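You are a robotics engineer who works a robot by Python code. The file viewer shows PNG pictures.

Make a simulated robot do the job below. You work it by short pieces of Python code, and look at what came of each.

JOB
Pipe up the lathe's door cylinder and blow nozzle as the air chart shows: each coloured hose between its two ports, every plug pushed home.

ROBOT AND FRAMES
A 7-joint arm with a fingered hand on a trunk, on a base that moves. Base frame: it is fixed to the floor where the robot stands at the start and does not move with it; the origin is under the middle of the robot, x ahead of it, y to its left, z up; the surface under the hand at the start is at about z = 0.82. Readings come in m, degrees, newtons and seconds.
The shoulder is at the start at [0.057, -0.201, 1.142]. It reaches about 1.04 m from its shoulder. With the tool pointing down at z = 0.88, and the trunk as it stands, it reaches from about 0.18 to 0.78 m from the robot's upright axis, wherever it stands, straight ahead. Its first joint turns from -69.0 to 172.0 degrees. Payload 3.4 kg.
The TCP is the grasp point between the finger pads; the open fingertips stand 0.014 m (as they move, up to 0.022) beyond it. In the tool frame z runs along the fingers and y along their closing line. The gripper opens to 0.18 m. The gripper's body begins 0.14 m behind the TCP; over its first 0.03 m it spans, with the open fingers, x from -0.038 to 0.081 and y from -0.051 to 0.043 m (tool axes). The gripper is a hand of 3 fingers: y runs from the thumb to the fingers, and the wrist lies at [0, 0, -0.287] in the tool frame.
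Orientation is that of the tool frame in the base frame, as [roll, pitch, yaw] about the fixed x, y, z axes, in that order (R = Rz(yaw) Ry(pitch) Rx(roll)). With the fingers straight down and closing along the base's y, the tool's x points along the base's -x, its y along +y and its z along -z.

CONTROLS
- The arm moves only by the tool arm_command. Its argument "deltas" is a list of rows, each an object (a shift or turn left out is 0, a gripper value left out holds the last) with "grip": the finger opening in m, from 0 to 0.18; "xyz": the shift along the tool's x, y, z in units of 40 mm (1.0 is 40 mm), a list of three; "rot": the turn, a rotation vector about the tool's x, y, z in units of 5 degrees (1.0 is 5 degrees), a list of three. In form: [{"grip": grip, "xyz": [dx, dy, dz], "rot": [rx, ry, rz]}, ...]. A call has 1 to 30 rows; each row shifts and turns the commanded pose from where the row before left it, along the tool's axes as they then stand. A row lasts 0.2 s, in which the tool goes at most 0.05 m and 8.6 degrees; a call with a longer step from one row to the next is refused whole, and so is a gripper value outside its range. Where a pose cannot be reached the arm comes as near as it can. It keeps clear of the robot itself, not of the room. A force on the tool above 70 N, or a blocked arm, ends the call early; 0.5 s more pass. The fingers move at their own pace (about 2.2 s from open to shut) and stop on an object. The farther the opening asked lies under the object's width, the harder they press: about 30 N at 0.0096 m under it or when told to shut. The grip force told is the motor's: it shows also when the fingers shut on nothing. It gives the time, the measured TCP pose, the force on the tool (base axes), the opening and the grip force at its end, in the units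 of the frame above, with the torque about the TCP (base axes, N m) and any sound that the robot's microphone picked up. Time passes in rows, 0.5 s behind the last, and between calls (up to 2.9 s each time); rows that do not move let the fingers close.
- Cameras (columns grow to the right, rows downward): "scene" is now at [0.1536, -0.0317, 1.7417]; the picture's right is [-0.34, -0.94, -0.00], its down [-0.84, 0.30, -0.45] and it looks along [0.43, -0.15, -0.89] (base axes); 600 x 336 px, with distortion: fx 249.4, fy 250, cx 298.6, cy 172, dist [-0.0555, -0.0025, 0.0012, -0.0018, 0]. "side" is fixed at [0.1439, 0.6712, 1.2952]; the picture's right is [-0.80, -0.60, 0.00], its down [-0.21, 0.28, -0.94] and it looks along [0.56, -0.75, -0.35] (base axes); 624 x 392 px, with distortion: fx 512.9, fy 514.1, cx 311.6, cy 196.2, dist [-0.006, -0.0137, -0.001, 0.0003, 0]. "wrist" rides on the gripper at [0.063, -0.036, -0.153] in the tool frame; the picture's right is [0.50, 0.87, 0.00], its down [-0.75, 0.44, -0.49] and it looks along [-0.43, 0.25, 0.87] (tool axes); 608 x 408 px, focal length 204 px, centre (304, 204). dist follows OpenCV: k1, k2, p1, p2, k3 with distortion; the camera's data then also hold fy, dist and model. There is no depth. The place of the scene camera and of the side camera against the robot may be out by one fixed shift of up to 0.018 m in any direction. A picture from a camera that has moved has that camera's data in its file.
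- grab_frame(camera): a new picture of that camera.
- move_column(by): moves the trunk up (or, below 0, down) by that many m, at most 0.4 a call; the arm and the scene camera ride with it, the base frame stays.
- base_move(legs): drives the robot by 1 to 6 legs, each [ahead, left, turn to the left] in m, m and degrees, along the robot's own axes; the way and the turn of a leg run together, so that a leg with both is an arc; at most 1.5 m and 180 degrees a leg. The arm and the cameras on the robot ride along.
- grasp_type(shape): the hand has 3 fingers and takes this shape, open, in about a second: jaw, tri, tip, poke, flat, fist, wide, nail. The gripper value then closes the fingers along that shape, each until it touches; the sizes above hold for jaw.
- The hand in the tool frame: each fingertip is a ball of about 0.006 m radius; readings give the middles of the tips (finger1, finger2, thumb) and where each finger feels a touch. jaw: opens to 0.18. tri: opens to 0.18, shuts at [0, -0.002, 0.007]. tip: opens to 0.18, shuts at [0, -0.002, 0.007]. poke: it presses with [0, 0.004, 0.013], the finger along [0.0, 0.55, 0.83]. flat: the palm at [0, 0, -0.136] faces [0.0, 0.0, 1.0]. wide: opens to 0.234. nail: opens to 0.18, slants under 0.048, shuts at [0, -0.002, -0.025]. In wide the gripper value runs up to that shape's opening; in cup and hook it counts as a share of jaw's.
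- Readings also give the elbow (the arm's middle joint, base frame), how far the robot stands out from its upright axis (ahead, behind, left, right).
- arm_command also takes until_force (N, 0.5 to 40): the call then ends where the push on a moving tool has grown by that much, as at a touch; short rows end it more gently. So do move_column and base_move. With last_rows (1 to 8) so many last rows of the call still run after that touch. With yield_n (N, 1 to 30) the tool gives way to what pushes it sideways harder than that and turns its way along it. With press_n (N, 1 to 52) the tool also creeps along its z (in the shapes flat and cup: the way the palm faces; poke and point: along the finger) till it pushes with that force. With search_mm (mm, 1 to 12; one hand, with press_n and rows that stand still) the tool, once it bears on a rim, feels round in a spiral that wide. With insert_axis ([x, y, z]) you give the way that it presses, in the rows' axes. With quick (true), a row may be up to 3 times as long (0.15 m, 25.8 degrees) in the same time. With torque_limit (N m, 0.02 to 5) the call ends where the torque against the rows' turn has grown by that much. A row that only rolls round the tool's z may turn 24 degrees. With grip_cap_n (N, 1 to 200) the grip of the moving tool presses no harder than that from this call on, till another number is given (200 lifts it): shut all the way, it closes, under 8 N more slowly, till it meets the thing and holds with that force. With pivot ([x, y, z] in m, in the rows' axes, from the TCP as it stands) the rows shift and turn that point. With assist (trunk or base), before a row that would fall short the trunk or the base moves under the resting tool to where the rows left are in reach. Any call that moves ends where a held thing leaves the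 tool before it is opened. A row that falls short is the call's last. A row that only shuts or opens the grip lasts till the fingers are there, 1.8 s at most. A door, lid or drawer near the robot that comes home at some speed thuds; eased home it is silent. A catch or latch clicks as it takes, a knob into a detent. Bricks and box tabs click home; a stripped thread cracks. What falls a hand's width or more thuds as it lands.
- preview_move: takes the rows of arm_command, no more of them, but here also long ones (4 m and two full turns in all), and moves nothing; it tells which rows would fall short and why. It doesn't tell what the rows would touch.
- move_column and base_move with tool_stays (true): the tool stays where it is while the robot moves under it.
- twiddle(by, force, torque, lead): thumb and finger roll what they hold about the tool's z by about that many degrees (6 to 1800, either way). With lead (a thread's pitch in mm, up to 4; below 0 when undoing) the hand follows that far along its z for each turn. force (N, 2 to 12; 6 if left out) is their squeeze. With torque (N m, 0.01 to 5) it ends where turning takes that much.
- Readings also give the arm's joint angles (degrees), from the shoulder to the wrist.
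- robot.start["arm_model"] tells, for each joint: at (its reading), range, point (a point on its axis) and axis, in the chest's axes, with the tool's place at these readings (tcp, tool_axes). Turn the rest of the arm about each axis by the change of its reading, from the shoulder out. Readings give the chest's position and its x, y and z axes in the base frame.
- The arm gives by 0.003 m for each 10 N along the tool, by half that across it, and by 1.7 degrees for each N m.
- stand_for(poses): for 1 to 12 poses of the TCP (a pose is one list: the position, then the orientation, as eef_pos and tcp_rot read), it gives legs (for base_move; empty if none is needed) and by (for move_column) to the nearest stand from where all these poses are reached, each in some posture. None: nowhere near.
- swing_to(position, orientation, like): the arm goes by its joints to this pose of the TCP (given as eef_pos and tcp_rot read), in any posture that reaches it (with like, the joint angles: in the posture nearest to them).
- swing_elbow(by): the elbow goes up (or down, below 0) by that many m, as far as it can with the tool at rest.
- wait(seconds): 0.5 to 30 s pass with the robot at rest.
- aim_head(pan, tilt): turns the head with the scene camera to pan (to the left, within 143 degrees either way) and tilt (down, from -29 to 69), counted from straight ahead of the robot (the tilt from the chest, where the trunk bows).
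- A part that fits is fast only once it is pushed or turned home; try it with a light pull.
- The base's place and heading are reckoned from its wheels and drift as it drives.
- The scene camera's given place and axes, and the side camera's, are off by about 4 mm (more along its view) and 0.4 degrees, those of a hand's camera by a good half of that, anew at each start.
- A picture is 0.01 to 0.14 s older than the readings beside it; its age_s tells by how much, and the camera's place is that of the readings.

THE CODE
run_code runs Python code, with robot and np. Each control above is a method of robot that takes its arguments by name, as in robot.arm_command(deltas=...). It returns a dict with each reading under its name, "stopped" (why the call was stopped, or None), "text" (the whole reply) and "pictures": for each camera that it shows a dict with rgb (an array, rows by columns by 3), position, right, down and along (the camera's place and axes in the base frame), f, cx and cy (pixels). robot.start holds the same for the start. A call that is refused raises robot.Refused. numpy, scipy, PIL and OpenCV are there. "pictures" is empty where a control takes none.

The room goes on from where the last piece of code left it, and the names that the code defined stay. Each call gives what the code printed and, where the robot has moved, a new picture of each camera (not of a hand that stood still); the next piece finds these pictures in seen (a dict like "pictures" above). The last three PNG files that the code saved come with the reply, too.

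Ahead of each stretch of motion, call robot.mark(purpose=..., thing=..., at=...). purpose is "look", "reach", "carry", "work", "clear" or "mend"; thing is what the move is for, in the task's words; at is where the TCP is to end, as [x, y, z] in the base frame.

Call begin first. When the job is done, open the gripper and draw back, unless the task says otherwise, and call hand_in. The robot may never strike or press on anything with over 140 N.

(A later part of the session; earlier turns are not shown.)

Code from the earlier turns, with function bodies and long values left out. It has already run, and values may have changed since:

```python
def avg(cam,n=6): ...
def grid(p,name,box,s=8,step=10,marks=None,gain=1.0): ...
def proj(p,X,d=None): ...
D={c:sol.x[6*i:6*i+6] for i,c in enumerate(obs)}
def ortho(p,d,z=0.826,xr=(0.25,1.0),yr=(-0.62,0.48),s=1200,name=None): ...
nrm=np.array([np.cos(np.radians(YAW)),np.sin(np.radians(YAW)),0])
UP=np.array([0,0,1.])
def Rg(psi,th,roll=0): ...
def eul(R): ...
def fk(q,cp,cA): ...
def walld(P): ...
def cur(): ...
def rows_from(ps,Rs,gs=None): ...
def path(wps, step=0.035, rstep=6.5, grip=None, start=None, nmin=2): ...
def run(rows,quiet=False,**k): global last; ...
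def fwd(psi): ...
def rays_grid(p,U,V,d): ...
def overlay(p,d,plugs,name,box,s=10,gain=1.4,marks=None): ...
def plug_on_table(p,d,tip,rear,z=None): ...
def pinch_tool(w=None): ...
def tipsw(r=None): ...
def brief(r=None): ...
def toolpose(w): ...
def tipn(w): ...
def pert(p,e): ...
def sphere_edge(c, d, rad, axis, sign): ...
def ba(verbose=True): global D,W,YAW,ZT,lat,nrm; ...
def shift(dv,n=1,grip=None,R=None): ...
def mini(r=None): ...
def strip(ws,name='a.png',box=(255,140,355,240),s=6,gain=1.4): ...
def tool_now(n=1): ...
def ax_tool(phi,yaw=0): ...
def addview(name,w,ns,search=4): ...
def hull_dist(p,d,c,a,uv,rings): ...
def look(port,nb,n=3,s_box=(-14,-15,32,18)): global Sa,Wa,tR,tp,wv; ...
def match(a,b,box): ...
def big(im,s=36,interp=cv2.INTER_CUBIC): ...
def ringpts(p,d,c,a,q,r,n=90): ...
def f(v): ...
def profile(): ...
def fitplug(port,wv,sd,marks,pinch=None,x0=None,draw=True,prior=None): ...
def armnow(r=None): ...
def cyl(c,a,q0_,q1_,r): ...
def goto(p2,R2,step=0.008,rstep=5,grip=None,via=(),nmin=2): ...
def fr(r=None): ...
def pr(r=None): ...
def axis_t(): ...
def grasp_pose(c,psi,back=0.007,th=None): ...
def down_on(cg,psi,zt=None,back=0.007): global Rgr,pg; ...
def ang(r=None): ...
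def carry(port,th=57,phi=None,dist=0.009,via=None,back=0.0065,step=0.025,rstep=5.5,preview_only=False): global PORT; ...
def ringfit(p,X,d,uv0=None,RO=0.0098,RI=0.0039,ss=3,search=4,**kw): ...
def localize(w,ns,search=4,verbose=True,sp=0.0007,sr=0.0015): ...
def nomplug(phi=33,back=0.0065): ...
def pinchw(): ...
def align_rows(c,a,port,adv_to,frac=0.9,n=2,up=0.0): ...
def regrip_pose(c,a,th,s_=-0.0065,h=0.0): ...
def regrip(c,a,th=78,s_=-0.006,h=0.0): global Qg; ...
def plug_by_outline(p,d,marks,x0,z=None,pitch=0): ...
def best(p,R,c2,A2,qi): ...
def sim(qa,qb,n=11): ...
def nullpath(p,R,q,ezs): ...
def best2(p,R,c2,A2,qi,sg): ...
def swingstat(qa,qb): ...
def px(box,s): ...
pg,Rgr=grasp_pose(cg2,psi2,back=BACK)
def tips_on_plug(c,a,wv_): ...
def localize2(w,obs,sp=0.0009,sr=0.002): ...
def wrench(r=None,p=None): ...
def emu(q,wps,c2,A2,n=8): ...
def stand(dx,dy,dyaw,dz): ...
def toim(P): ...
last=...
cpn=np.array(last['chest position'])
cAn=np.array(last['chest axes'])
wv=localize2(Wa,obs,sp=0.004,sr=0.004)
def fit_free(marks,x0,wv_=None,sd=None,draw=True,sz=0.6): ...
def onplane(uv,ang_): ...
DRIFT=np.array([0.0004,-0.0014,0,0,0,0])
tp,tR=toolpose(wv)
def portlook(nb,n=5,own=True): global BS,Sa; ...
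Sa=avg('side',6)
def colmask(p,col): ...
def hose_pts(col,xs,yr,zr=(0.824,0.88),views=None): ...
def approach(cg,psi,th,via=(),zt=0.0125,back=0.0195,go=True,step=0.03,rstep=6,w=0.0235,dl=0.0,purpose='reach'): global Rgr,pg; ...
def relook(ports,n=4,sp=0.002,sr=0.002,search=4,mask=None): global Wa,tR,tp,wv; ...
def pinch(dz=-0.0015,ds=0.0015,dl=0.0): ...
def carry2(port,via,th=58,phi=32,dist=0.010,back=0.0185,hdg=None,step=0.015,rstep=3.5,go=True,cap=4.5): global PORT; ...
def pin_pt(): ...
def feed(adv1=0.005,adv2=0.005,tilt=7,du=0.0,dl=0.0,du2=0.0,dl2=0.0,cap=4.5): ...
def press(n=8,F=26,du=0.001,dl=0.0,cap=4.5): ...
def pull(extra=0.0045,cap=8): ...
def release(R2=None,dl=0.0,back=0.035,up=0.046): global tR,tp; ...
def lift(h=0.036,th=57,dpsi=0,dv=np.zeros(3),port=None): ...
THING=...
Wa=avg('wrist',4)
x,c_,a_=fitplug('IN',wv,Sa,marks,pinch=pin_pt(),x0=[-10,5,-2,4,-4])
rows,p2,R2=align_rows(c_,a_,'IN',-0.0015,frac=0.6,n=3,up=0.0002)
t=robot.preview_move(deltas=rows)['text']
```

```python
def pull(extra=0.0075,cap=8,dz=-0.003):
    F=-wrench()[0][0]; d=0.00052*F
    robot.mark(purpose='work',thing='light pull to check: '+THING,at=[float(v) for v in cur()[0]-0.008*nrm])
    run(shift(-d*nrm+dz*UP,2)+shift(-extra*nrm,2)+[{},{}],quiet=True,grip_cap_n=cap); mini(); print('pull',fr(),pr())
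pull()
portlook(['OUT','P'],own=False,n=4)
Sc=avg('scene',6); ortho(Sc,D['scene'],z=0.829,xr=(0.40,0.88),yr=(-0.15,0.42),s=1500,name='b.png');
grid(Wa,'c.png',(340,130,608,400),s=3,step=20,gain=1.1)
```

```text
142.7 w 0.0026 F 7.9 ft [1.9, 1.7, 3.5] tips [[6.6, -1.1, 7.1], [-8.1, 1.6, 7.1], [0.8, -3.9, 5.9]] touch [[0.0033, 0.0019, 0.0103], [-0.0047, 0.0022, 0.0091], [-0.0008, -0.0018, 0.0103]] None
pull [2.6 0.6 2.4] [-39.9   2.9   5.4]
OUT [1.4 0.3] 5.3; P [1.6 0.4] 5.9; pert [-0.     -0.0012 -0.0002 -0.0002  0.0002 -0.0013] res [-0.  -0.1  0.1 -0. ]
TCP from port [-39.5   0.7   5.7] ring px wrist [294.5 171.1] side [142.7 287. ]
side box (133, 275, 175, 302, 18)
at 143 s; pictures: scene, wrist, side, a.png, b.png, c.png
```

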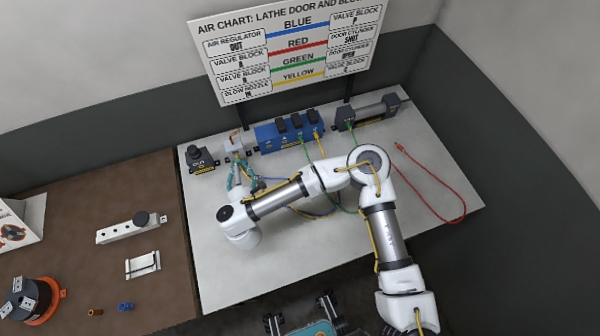

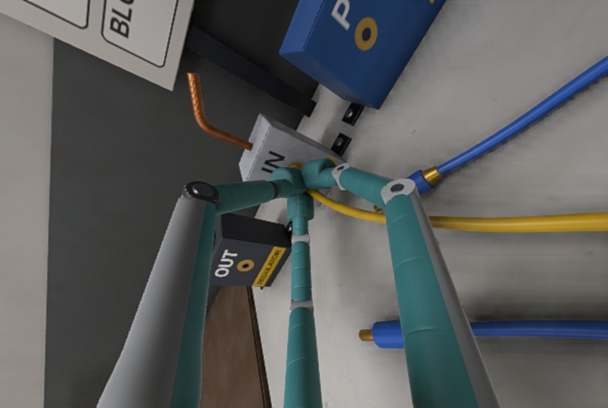

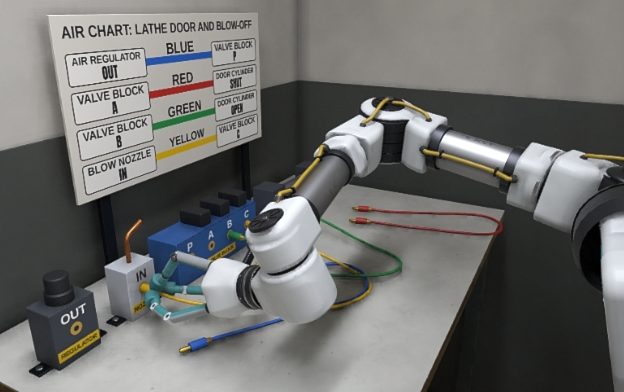

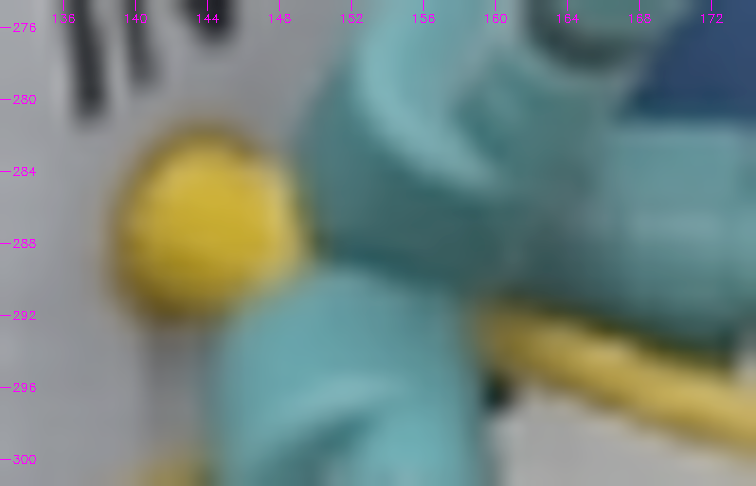

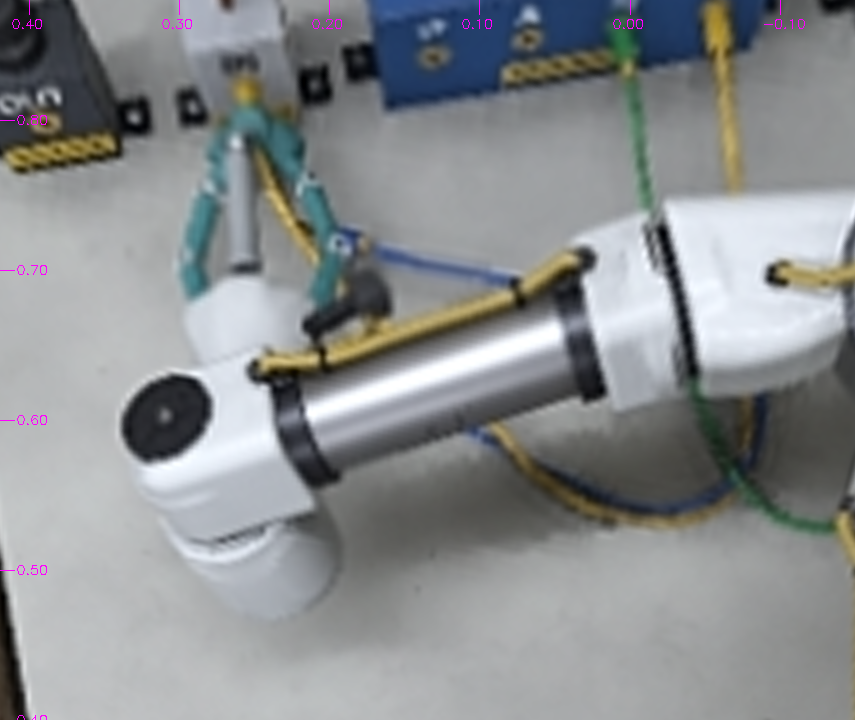

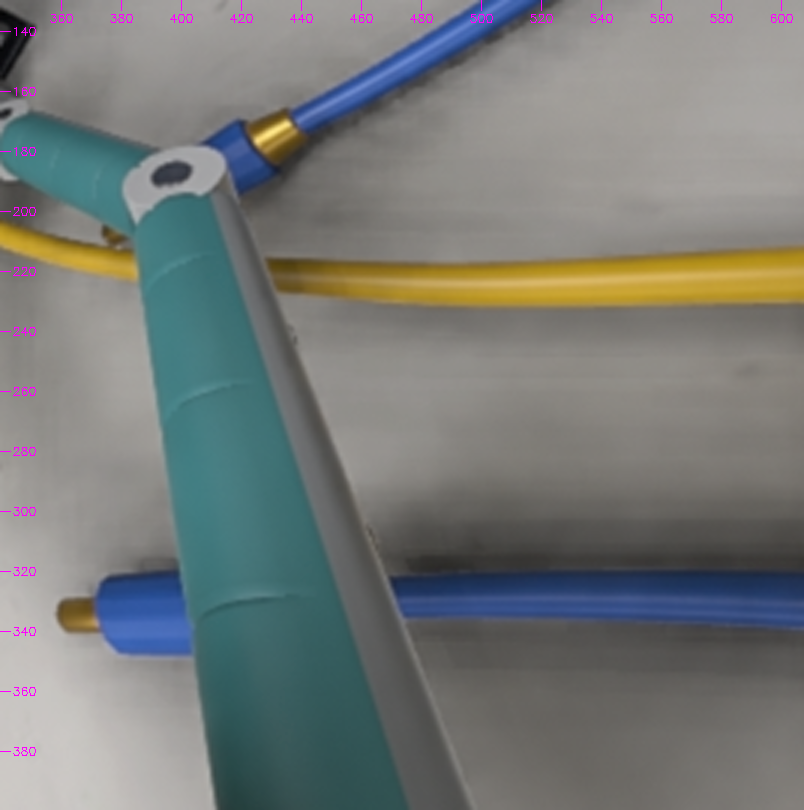

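```python
grid(Sa,'a.png',(172,330,222,360),s=18,step=2,gain=1.1)
grid(Wa,'b.png',(352,310,412,360),s=12,step=5,gain=1.2)
hose_pts('y',[0.72,0.70,0.68,0.66],(0.12,0.25),views=[(wv,D['wrist']),(Sc,D['scene'])])
```

```text
[0.72  0.225 0.861] -5.6
[0.7   0.211 0.864] -5.9
[0.68  0.184 0.824] -2.2
[0.66  0.162 0.826] -10.6
at 143 s; pictures: a.png, b.png
```

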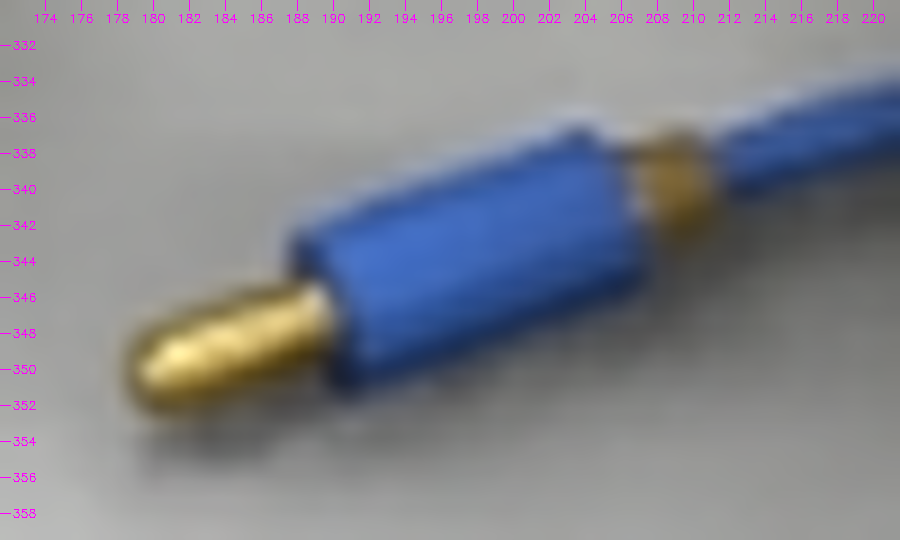

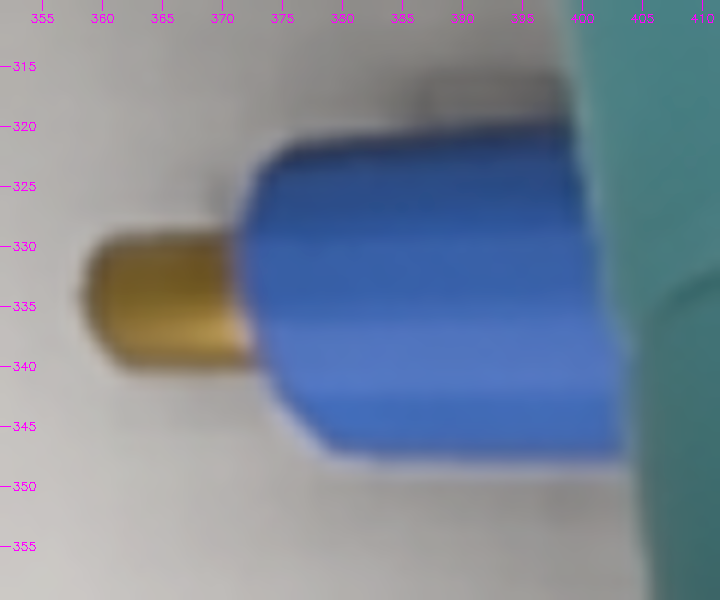

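```python
qw=px((352,310),12); qs=px((172,330),18)
marks=[('w','pin',qw(80,298)),('w','pin',qw(170,230)),('w','pin',qw(180,371)),('w','body',qw(340,134)),('w','body',qw(550,120)),('w','body',qw(380,462)),('w','body',qw(600,464)),
 ('s','pin',qs(124,372)),('s','pin',qs(230,303)),('s','pin',qs(250,388)),('s','body',qs(330,218)),('s','body',qs(550,135)),('s','body',qs(400,385)),('s','body',qs(620,300)),('s','pt',qs(715,176),-20.0)]
cg,ag,psi,pit=fit_free(marks,[655,258,830,62,0])
THING='blue hose plug for regulator OUT'
p0,R0=tp,tR
via=[(p0-0.008*nrm+0.016*UP,R0),(p0-0.035*nrm+0.046*UP,Rg(14,63)),(np.array([0.675,0.235,0.905]),Rg(42,57))]
approach(cg,psi,55,via=via,go=False)
o=emu(np.array(last['joint angles']),via+[(pg,Rgr)],cpn,cAn,n=3)
for k in o: print(k[0].round(),k[2][3].round(2))
```

```text
centre,yaw,pitch [654.2 258.  828.7  71.4  -0.6] res [-1.4 -0.1 -0.5  0.6  0.5  0.8  0.1  0.9 -0.1  2.8  0.4  0.3 -0.1  0.2  0.5  0.2 -1.5 -0.2]
20 every row is in reach | emu [ 113.   50. -107.  110.  -86.   23.   -4.] min wall 0.266 min elbow z 1.07
[ 116.   15. -102.  110. -152.   95.  104.] [ 0.55 -0.1   1.11]
[ 116.   15. -101.  110. -152.   95.  104.] [ 0.55 -0.11  1.11]
[ 117.   16. -101.  111. -151.   95.  104.] [ 0.55 -0.11  1.11]
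[ 118.   19.  -99.  113. -148.   92.  101.] [ 0.55 -0.13  1.12]
[ 120.   21.  -98.  115. -144.   88.   98.] [ 0.54 -0.15  1.13]
[ 121.   24.  -96.  117. -140.   84.   94.] [ 0.54 -0.17  1.14]
[ 122.   30.  -97.  120. -138.   75.   87.] [ 0.53 -0.21  1.14]
[ 123.   36.  -97.  122. -134.   64.   79.] [ 0.52 -0.25  1.14]
[ 123.   41.  -99.  122. -128.   52.   68.] [ 0.5  -0.28  1.13]
[ 123.   45. -104.  120. -123.   39.   54.] [ 0.49 -0.3   1.12]
[ 123.   47. -111.  116. -110.   26.   33.] [ 0.49 -0.31  1.12]
[ 112.   50. -105.  110.  -86.   24.   -4.] [ 0.48 -0.33  1.07]
at 143 s; pictures: scene, wrist, side, a.png, b.png
```

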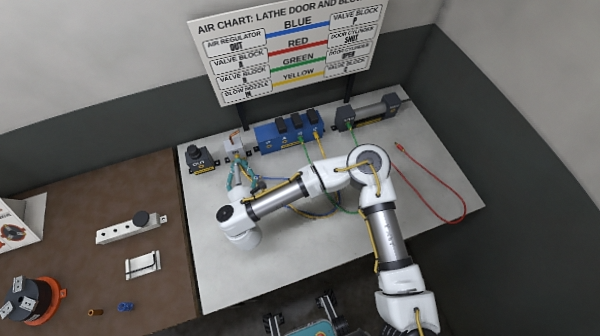

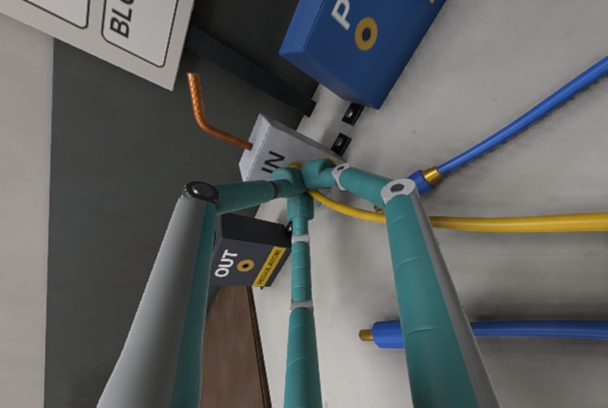

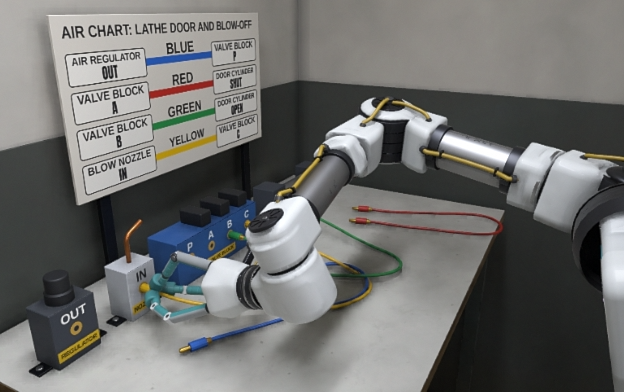

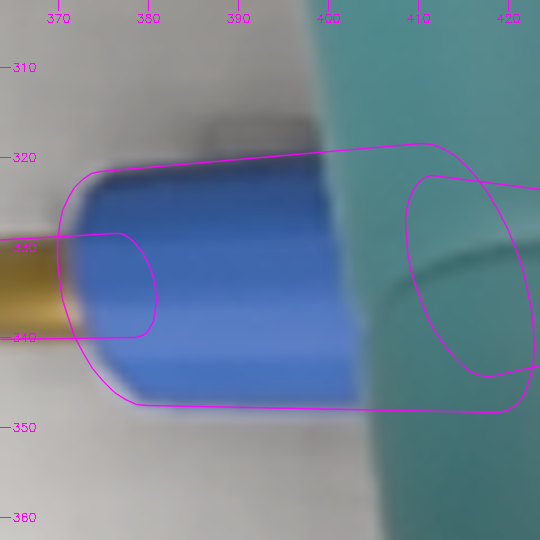

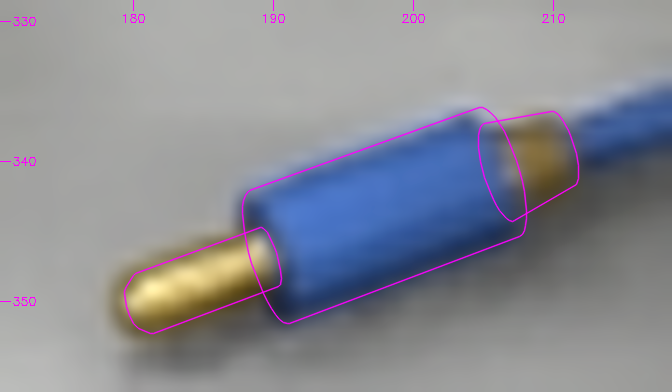

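```python
release(Rg(14,63))
if approach(cg,psi,55,via=[(np.array([0.675,0.238,0.905]),Rg(46,56))],zt=0.0122,back=0.0190,step=0.035,rstep=7):
    relook(['OUT','IN']); tips_on_plug(cg,ag,wv)
    overlay(wv,D['wrist'],[(cg,ag)],'a.png',(268,145,335,215),s=11,gain=1.4)
```

```text
released [-1.3  0.   0.8] [121.1, 23.7, -96.1, 117.0, -140.0, 85.3, 94.6] None
16 every row is in reach | emu [ 112.   50. -106.  110.  -86.   23.   -4.] min wall 0.266 min elbow z 1.07
148.7 w 0.0225 F 0.1 ft [0.3, -0.1, 5.2] tips [[15.6, 6.4, 7.5], [-15.3, 8.7, 7.4], [-0.5, -17.8, 7.9]] touch [[0.0229, 0.0162, 0.0078], [-0.022, 0.0158, 0.007], None] None
mean [-0.13, -0.7, 4.49] [117.4, 48.7, -111.6, 110.8, -84.0, 20.7, -3.6]
OUT [0.8 0.4] 5.1; IN unusable; pert [ 0.0002 -0.0002 -0.0004 -0.0005  0.0001 -0.0003] res [ 0.1 -0. ]
tips on plug (s,left,up) [[-19.6, -17.4, -1.5], [-21.1, 13.5, -3.2], [-5.7, -1.3, 18.3]]
at 149 s; pictures: scene, wrist, side, a.png
```

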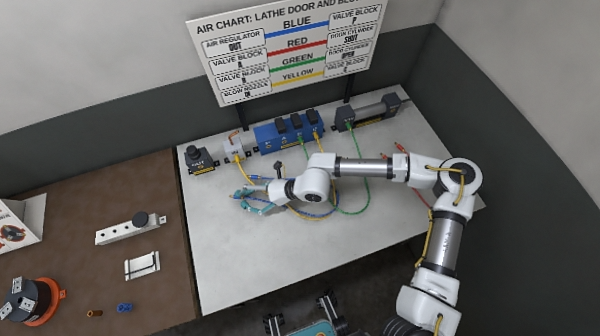

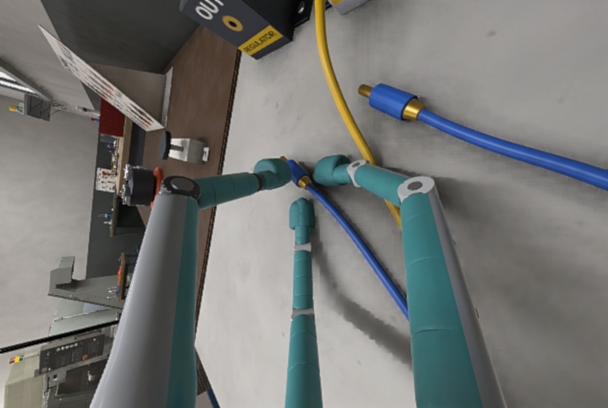

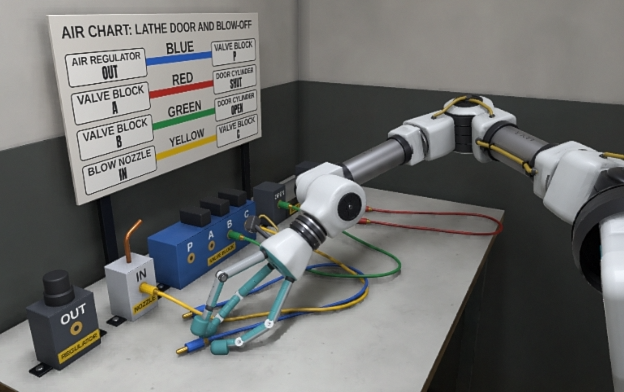

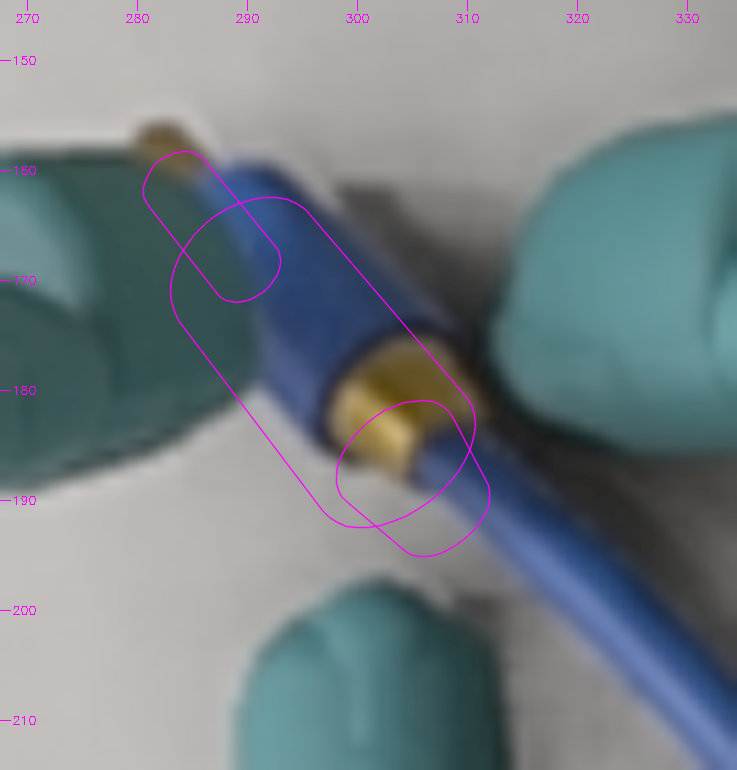

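```python
Sa=avg('side',5)
qw=px((268,145),11)
marks=[('w','pin',qw(160,121)),('w','pin',qw(133,146)),('w','pin',qw(200,146)),('w','body',qw(285,170)),('w','body',qw(360,238)),('w','body',qw(440,312)),('w','body',qw(262,395)),('w','body',qw(312,445)),('w','fer',qw(400,484)),('w','fer',qw(486,410)),('w','pt',qw(450,455),-19.6)]
c2,a2,psi2,pit=fit_free(marks,[654,262,829.5,73,0],sz=0.3)
tips_on_plug(c2,a2,wv)
u=proj(Sa,c2,D['side'])[0]; overlay(Sa,D['side'],[(c2,a2)],'b.png',(u[0]-30,u[1]-20,u[0]+30,u[1]+16),s=12,gain=1.2)
```

```text
centre,yaw,pitch [657.3 258.7 829.8  74.5   1.3] res [-0.   0.2  0.6 -0.4 -0.1 -0.3 -0.3  0.2  0.5  0.  -0.7 -0.  -0.1 -0. ]
tips on plug (s,left,up) [[-22.2, -13.4, -1.8], [-22.0, 17.5, -3.6], [-6.7, 1.9, 17.5]]
at 149 s; pictures: a.png, b.png
```

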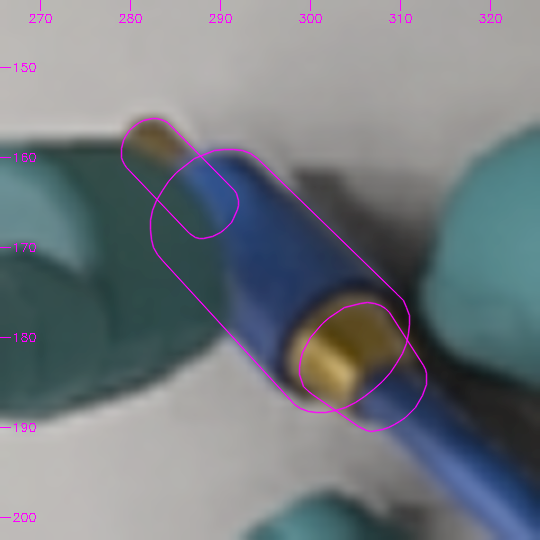

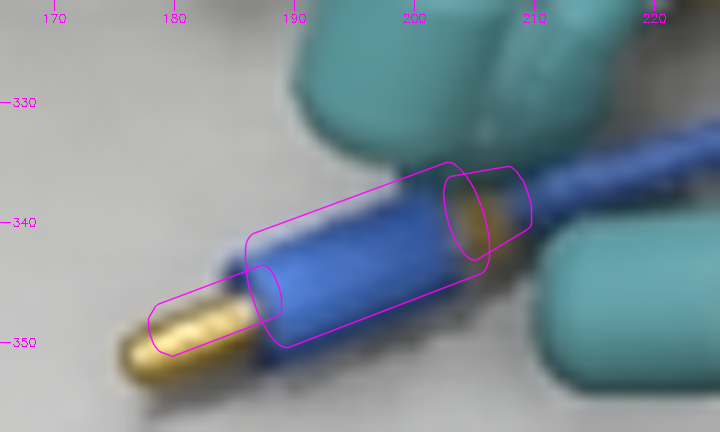

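```python
qs=px((166,322),12)
marks2=marks+[('s','pin',qs(119,356)),('s','pin',qs(200,304)),('s','pin',qs(200,371)),('s','body',qs(260,247)),('s','body',qs(370,207)),('s','body',qs(300,355)),('s','body',qs(450,300)),('s','pt',qs(505,208),-19.6)]
cg,ag,psi_,pit=fit_free(marks2,[655,262,829.5,73,0],sz=1.0)
tips_on_plug(cg,ag,wv);
```

```text
centre,yaw,pitch [657.2 260.7 828.2  74.5   1. ] res [-1.5  0.2  0.9  0.  -0.2 -0.3 -0.1  0.4  0.8  0.3 -0.3  0.5 -0.9 -0.8  4.2 -0.   1.8 -0.1 -0.4 -0.6  0.1 -0.7  1.6]
tips on plug (s,left,up) [[-24.0, -14.1, -0.3], [-23.8, 16.8, -2.1], [-8.6, 1.2, 19.0]]
at 149 s; pictures: a.png, b.png
```

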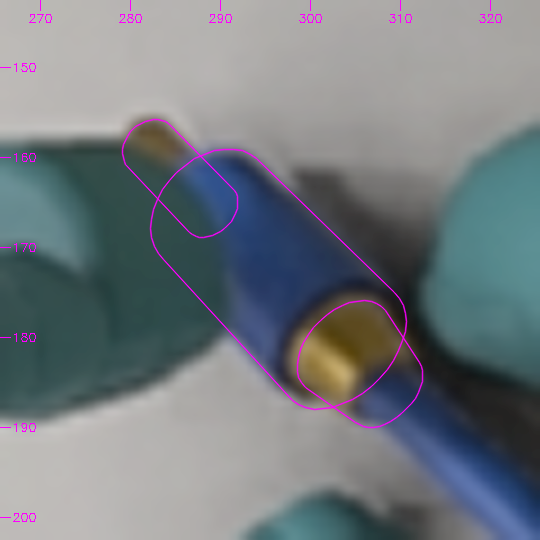

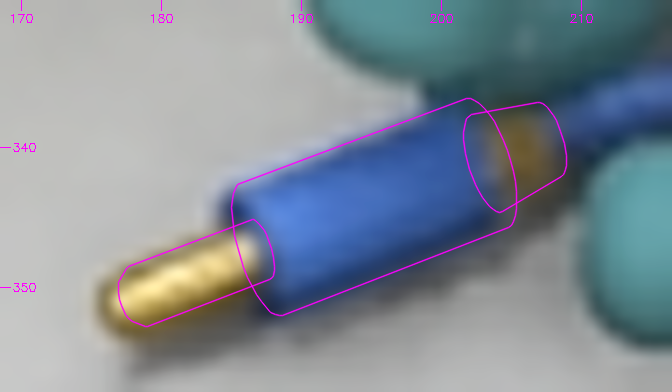

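```python
def pinch(dz=-0.0015,ds=0.0015,dl=0.0):
    l=np.cross(UP,fwd(psi)); d2=min(ds,0.003); d1=ds-d2
    run(shift(0.7*dz*UP+dl*l+d1*fwd(psi),1,grip=0.013)+shift(d2*fwd(psi),2)+shift(0.3*dz*UP,1,grip=0.0)+[{},{}],quiet=True,grip_cap_n=3.5); mini()
    T_=np.array(last['fingertips']); sep=T_[0,0]-T_[1,0]; print('sep',round(sep*1000,1))
    return 0.0155<sep<0.0205 and last['finger_force']>1.5
psi=73.0
ok=pinch(dz=-0.0017,ds=0.006,dl=-0.0013)
Wa=avg('wrist',4); grid(Wa,'a.png',(268,145,335,215),s=11,step=5,gain=1.4)
```

```text
150.4 w 0.0152 F 3.4 ft [-0.7, -2.1, 2.6] tips [[9.2, 4.1, 5.6], [-9.5, 3.2, 6.1], [0.3, -11.4, 6.1]] touch [[0.009, 0.007, 0.0071], [-0.007, 0.0042, 0.0074], [-0.0003, -0.0092, 0.0099]] None
sep 18.7
at 150 s; pictures: scene, wrist, side, a.png
```

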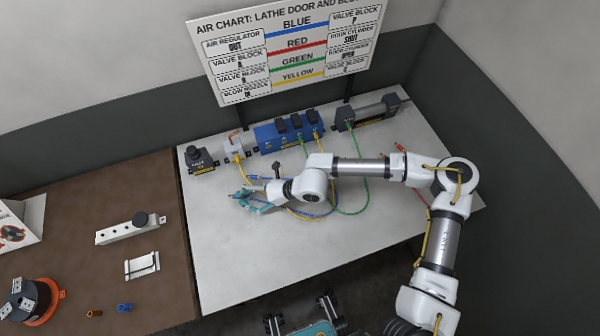

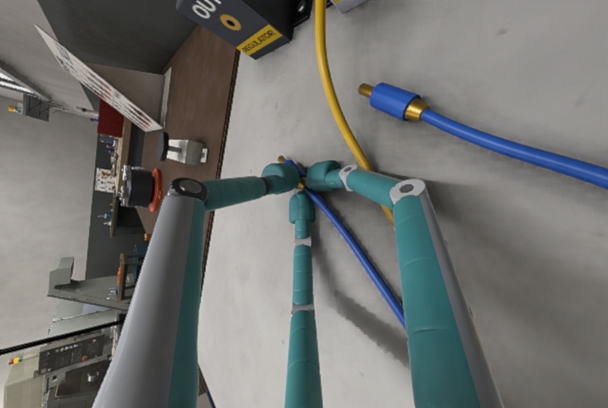

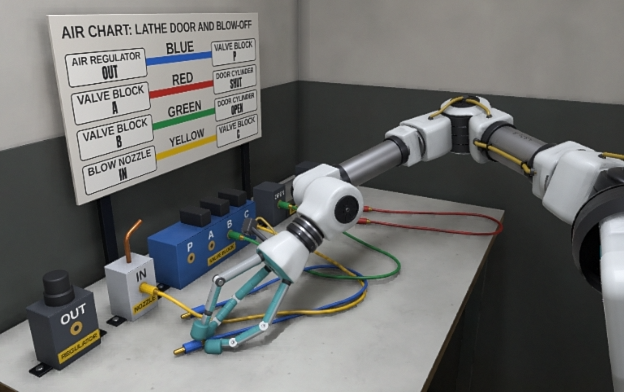

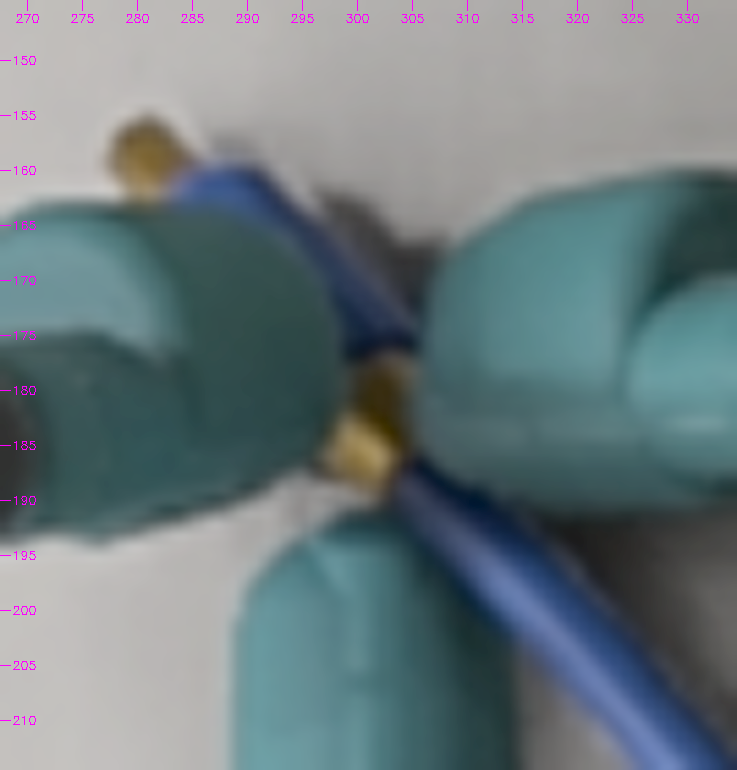

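```python
relook(['OUT'],n=5); Sa=avg('side',5)
grid(Sa,'b.png',(166,322,226,364),s=14,step=4,gain=1.2)
print(tp,cur()[0])
```

```text
OUT [ 0.1 -0.1] 6.0; pert [ 0.      0.      0.0001  0.0001 -0.     -0.    ] res [-0. -0.]
[0.6506 0.2418 0.8335] [0.6507 0.2425 0.8323]
at 150 s; pictures: b.png
```

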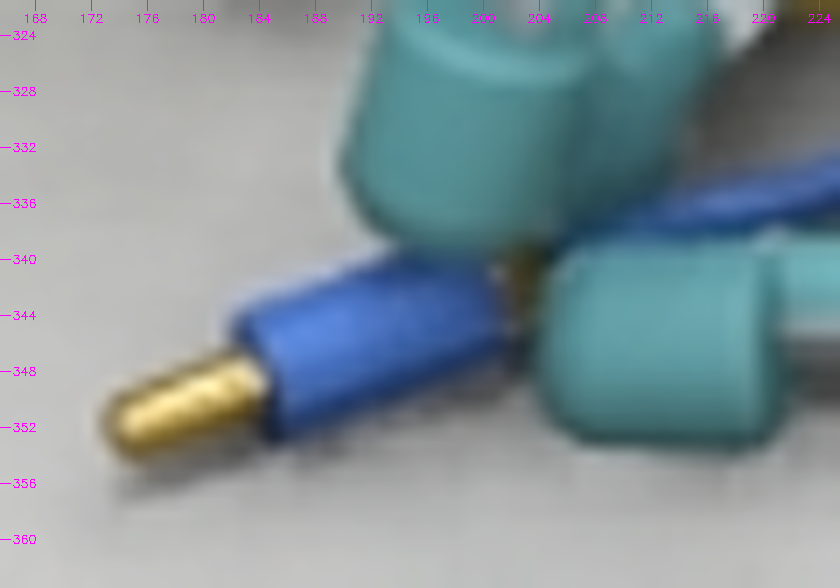

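```python
qw=px((268,145),11); qs=px((166,322),14)
marks=[('w','pin',qw(145,116)),('w','pin',qw(109,158)),('w','pin',qw(190,160)),('w','body',qw(270,180)),('w','body',qw(340,245)),('w','body',qw(400,310)),('w','fer',qw(375,497)),('w','pt',qw(420,478),-19.6),
 ('s','pin',qs(101,425)),('s','pin',qs(180,366)),('s','pin',qs(190,440)),('s','body',qs(270,300)),('s','body',qs(370,262)),('s','body',qs(320,430)),('s','body',qs(470,370))]
cg,ag,psi_,pit=fit_free(marks,[657,265,829,73,0],sz=1.0)
tips_on_plug(cg,ag,wv);
```

```text
centre,yaw,pitch [658.2 264.9 828.2  72.8   1. ] res [-1.5  0.2  0.8 -1.  -0.8 -1.1 -0.  -0.2 -1.1 -0.7 -2.4  3.4  0.9  0.7 -0.1  0.1  0.1 -0.8]
tips on plug (s,left,up) [[-22.3, -8.8, -0.9], [-21.0, 9.9, -0.4], [-12.6, -0.1, 11.4]]
at 150 s; pictures: a.png, b.png
```

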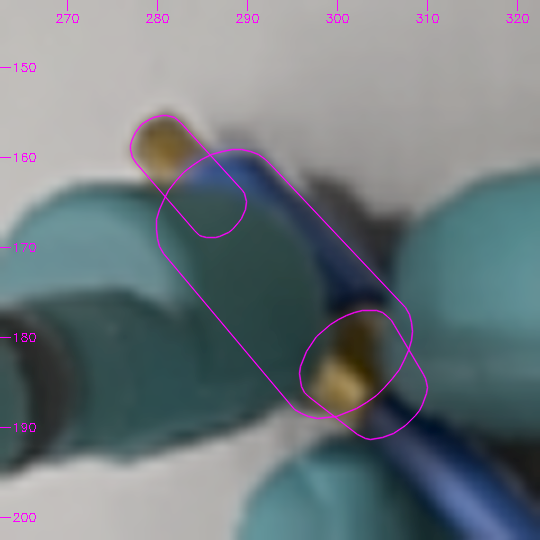

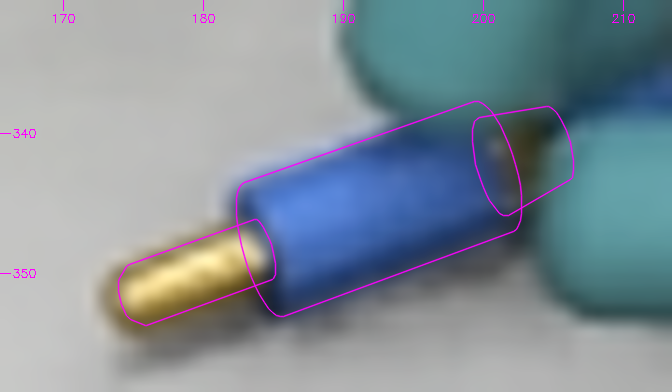

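```python
robot.mark(purpose='mend',thing='seat the pinch on the blue plug\'s collar',at=[float(v) for v in cur()[0]+0.0045*fwd(psi)])
run(shift(0.003*UP,1,grip=0.023)+shift(0.0045*fwd(psi),1)+shift(-0.0012*UP,1)+[{}],quiet=True,grip_cap_n=3.5); mini()
relook(['OUT'],n=5); tips_on_plug(cg,ag,wv)
overlay(wv,D['wrist'],[(cg,ag)],'a.png',(268,145,335,215),s=11,gain=1.4)
```

```text
151.5 w 0.0239 F 0.0 ft [0.9, -0.3, 5.3] tips [[14.9, 8.0, 7.0], [-14.5, 7.2, 6.9], [-0.6, -17.5, 6.8]] touch [[0.0224, 0.0159, 0.0074], [-0.0218, 0.0155, 0.0068], None] None
OUT [-0.1  0.6] 6.1; pert [-0.0001 -0.0001 -0.0004 -0.0004  0.0002  0.    ] res [0.1 0. ]
tips on plug (s,left,up) [[-18.8, -14.8, -1.1], [-17.8, 14.6, -0.3], [-3.6, 0.3, 19.7]]
at 152 s; pictures: scene, wrist, side, a.png
```

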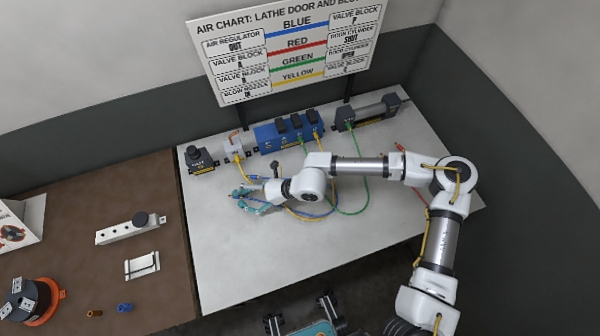

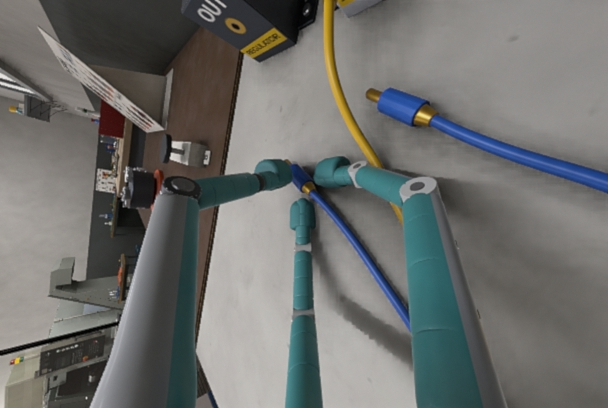

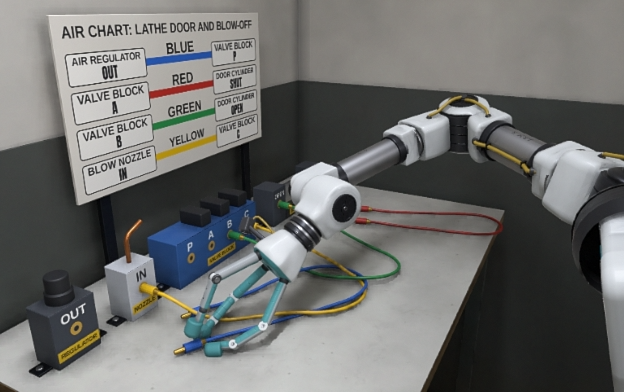

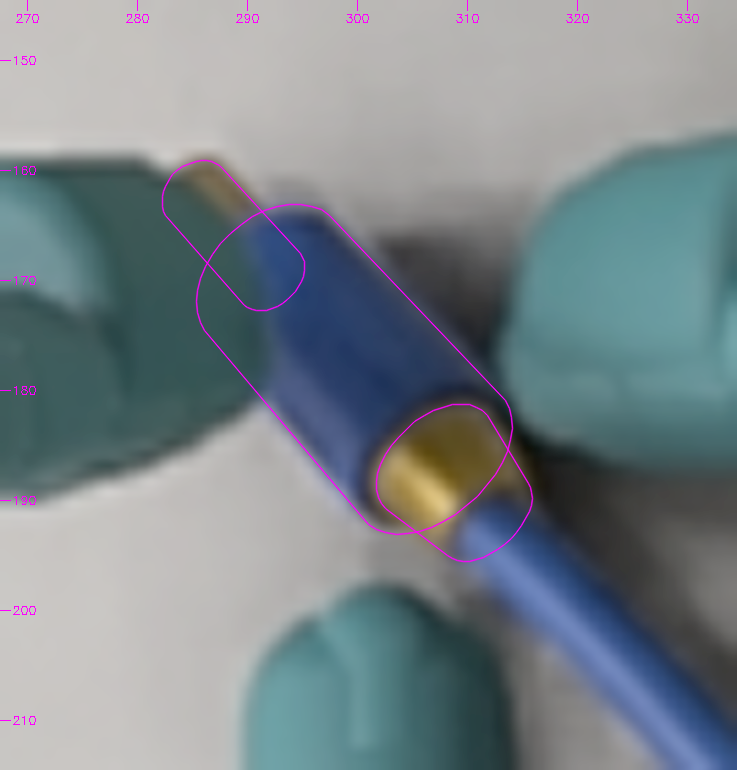

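```python
def pinch(dz=-0.0016,ds=0.0,dl=0.0):
    l=np.cross(UP,fwd(psi)); d=ds*fwd(psi)+dl*l
    pre=shift(d,1) if np.linalg.norm(d)>0.0012 else []
    run(pre+shift(dz*UP+(0 if pre else d),1,grip=0.014)+[{'grip':0.0},{},{}],quiet=True,grip_cap_n=3.5); mini()
    T_=np.array(last['fingertips']); sep=T_[0,0]-T_[1,0]; print('sep',round(sep*1000,1))
    return 0.0165<sep<0.0208 and last['finger_force']>1.5
robot.mark(purpose='reach',thing=THING,at=[float(v) for v in cur()[0]])
ok=pinch(dz=-0.0017,ds=0.0003)
Wa=avg('wrist',4); grid(Wa,'a.png',(268,145,335,215),s=9,step=5,gain=1.4)
if ok:
    THING='blue hose plug to regulator OUT'
    lift(h=0.03,dpsi=0,dv=0.008*fwd(psi),port='OUT')
    Wa=avg('wrist',4); grid(Wa,'b.png',(268,145,335,215),s=9,step=5,gain=1.4)
```

```text
153.0 w 0.0137 F 3.2 ft [0.2, -1.1, 4.1] tips [[10.9, 4.1, 6.1], [-9.1, 3.8, 6.3], [-0.3, -11.3, 6.0]] touch [[0.0054, 0.0039, 0.0069], [-0.0033, 0.0046, 0.0059], [0.0002, -0.0068, 0.0092]] None
sep 20.0
154.6 w 0.0092 F 4.7 ft [-0.7, -0.5, -0.4] tips [[8.6, 4.1, 6.9], [-9.1, 3.8, 6.3], [-0.2, -7.3, 5.8]] touch [[0.0052, 0.0047, 0.0084], [-0.004, 0.0041, 0.0071], [0.0003, -0.0045, 0.0089]] None
5 [-0.8 -0.4 -0.4]
at 155 s; pictures: scene, wrist, side, a.png, b.png
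```

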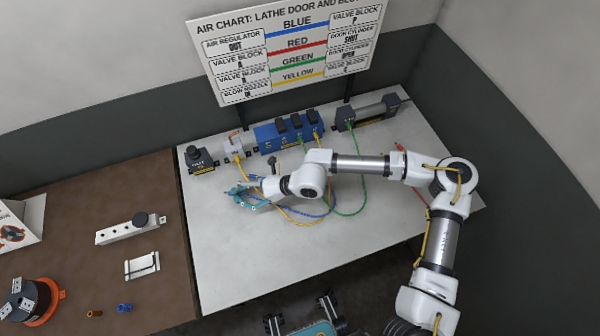

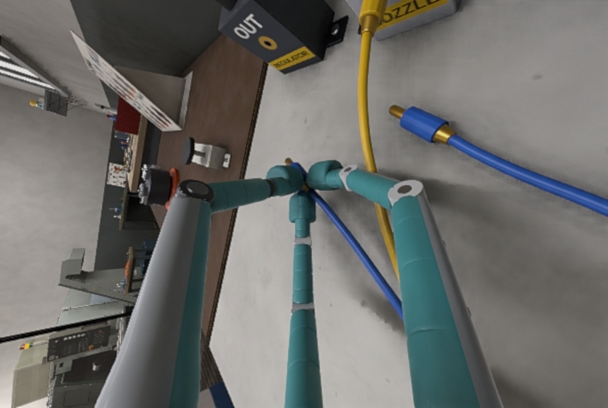

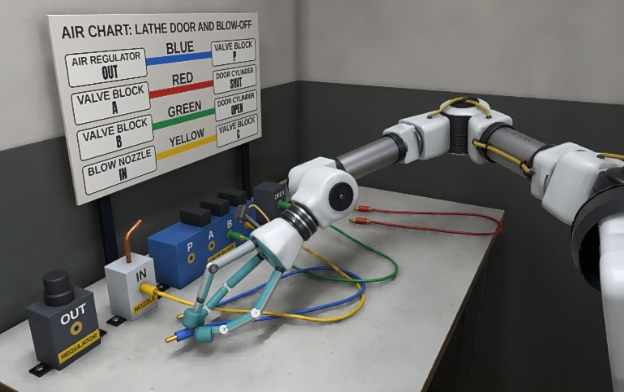

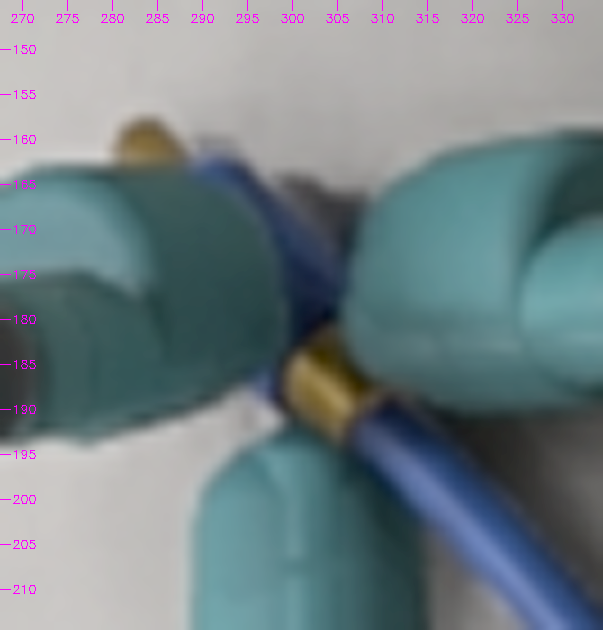

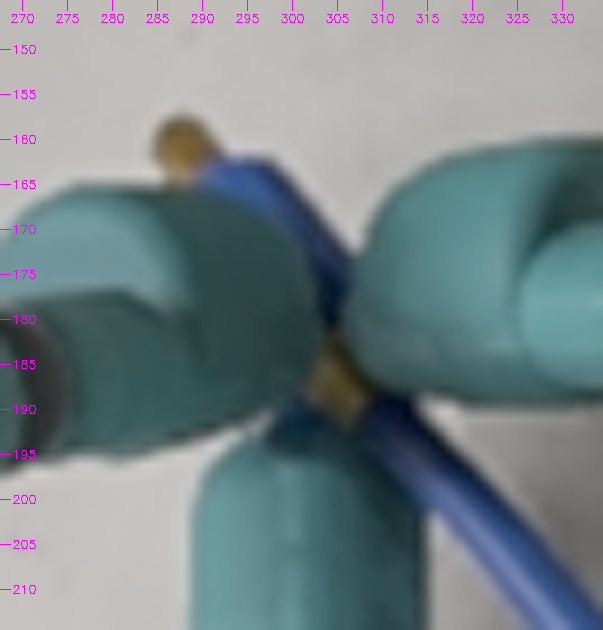

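```python
p,R,_=tool_now(); p=p+DRIFT[:3]
wps=[(np.array([0.667,0.325,0.872]),Rg(70,59)),(np.array([0.683,0.392,0.877]),Rg(56,61))]
rows=path(wps,step=0.015,rstep=4,start=(p,R))
t=robot.preview_move(deltas=rows)['text']; o=emu(np.array(last['joint angles']),wps,cpn,cAn,n=4); print(len(rows),t.split('\n')[0],[k[0].round().tolist() for k in o[1::2]])
if t.startswith('every'):
    run(rows+[{}],quiet=True); mini(); print(fr(),last['joint angles'])
    Wa=avg('wrist',4); grid(Wa,'b.png',(268,145,335,215),s=9,step=5,gain=1.4)
```

```text
11 every row is in reach [[118.0, 42.0, -109.0, 106.0, -86.0, 19.0, 2.0], [119.0, 36.0, -109.0, 103.0, -94.0, 18.0, 13.0], [114.0, 31.0, -99.0, 104.0, -119.0, 30.0, 41.0], [110.0, 25.0, -93.0, 104.0, -132.0, 41.0, 55.0]]
155.6 w 0.0 F 4.3 ft [-0.4, -0.9, -0.5] tips [[6.3, 2.7, 7.6], [-5.8, 3.4, 8.4], [-0.4, -5.7, 8.2]] touch None stopped in row 3: the held thing left the tool; the commanded pose is now the measured one
[-0.5 -0.8 -0.5] [116.7, 46.4, -108.1, 108.6, -81.4, 21.2, -5.6]
at 156 s; pictures: scene, wrist, side, b.png
```

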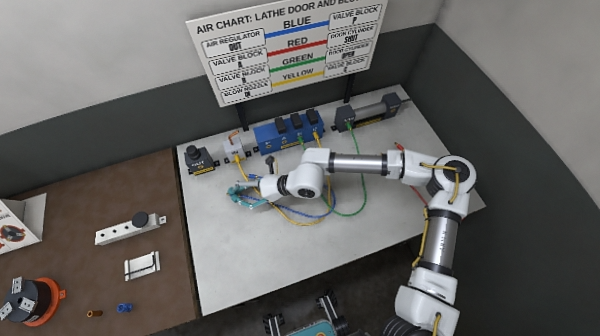

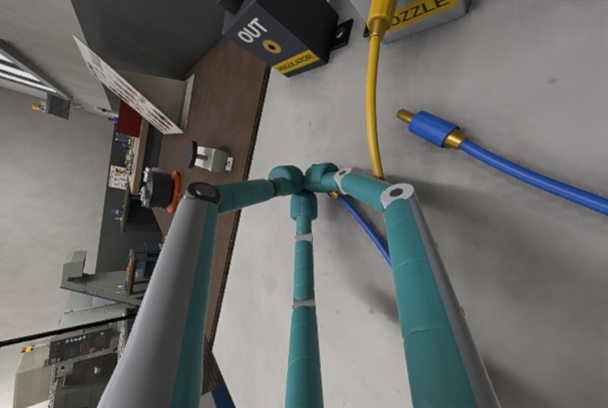

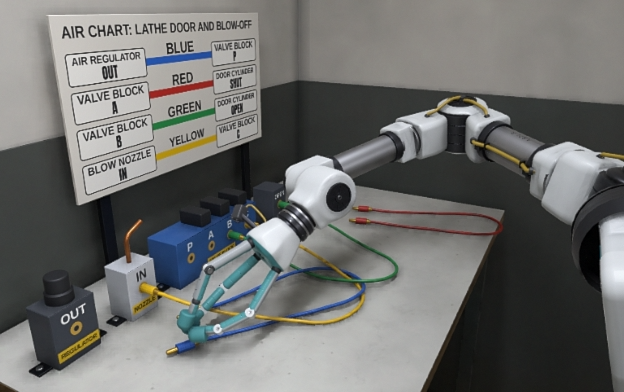

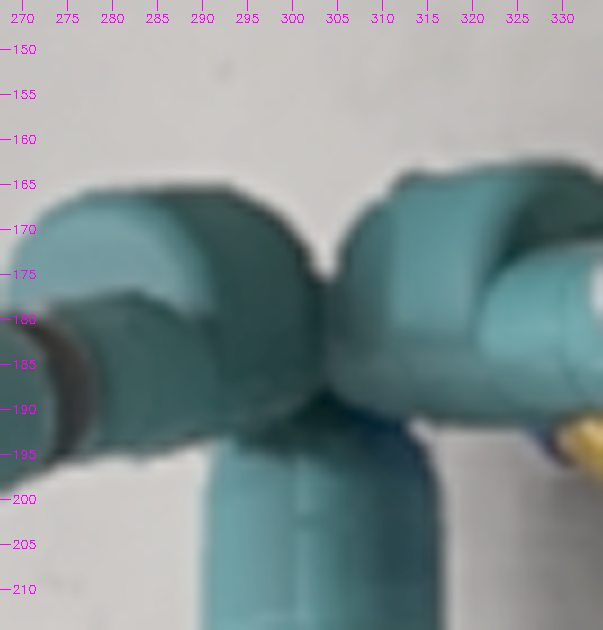

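```python
relook(['OUT'],n=5); Sa=avg('side',6)
grid(Sa,'a.png',(158,325,218,365),s=15,step=4,gain=1.2)
grid(Wa,'b.png',(315,180,355,215),s=16,step=5,gain=1.3)
print(tp)
```

```text
OUT unusable; [0.6555 0.2608 0.8631]
at 156 s; pictures: a.png, b.png
```

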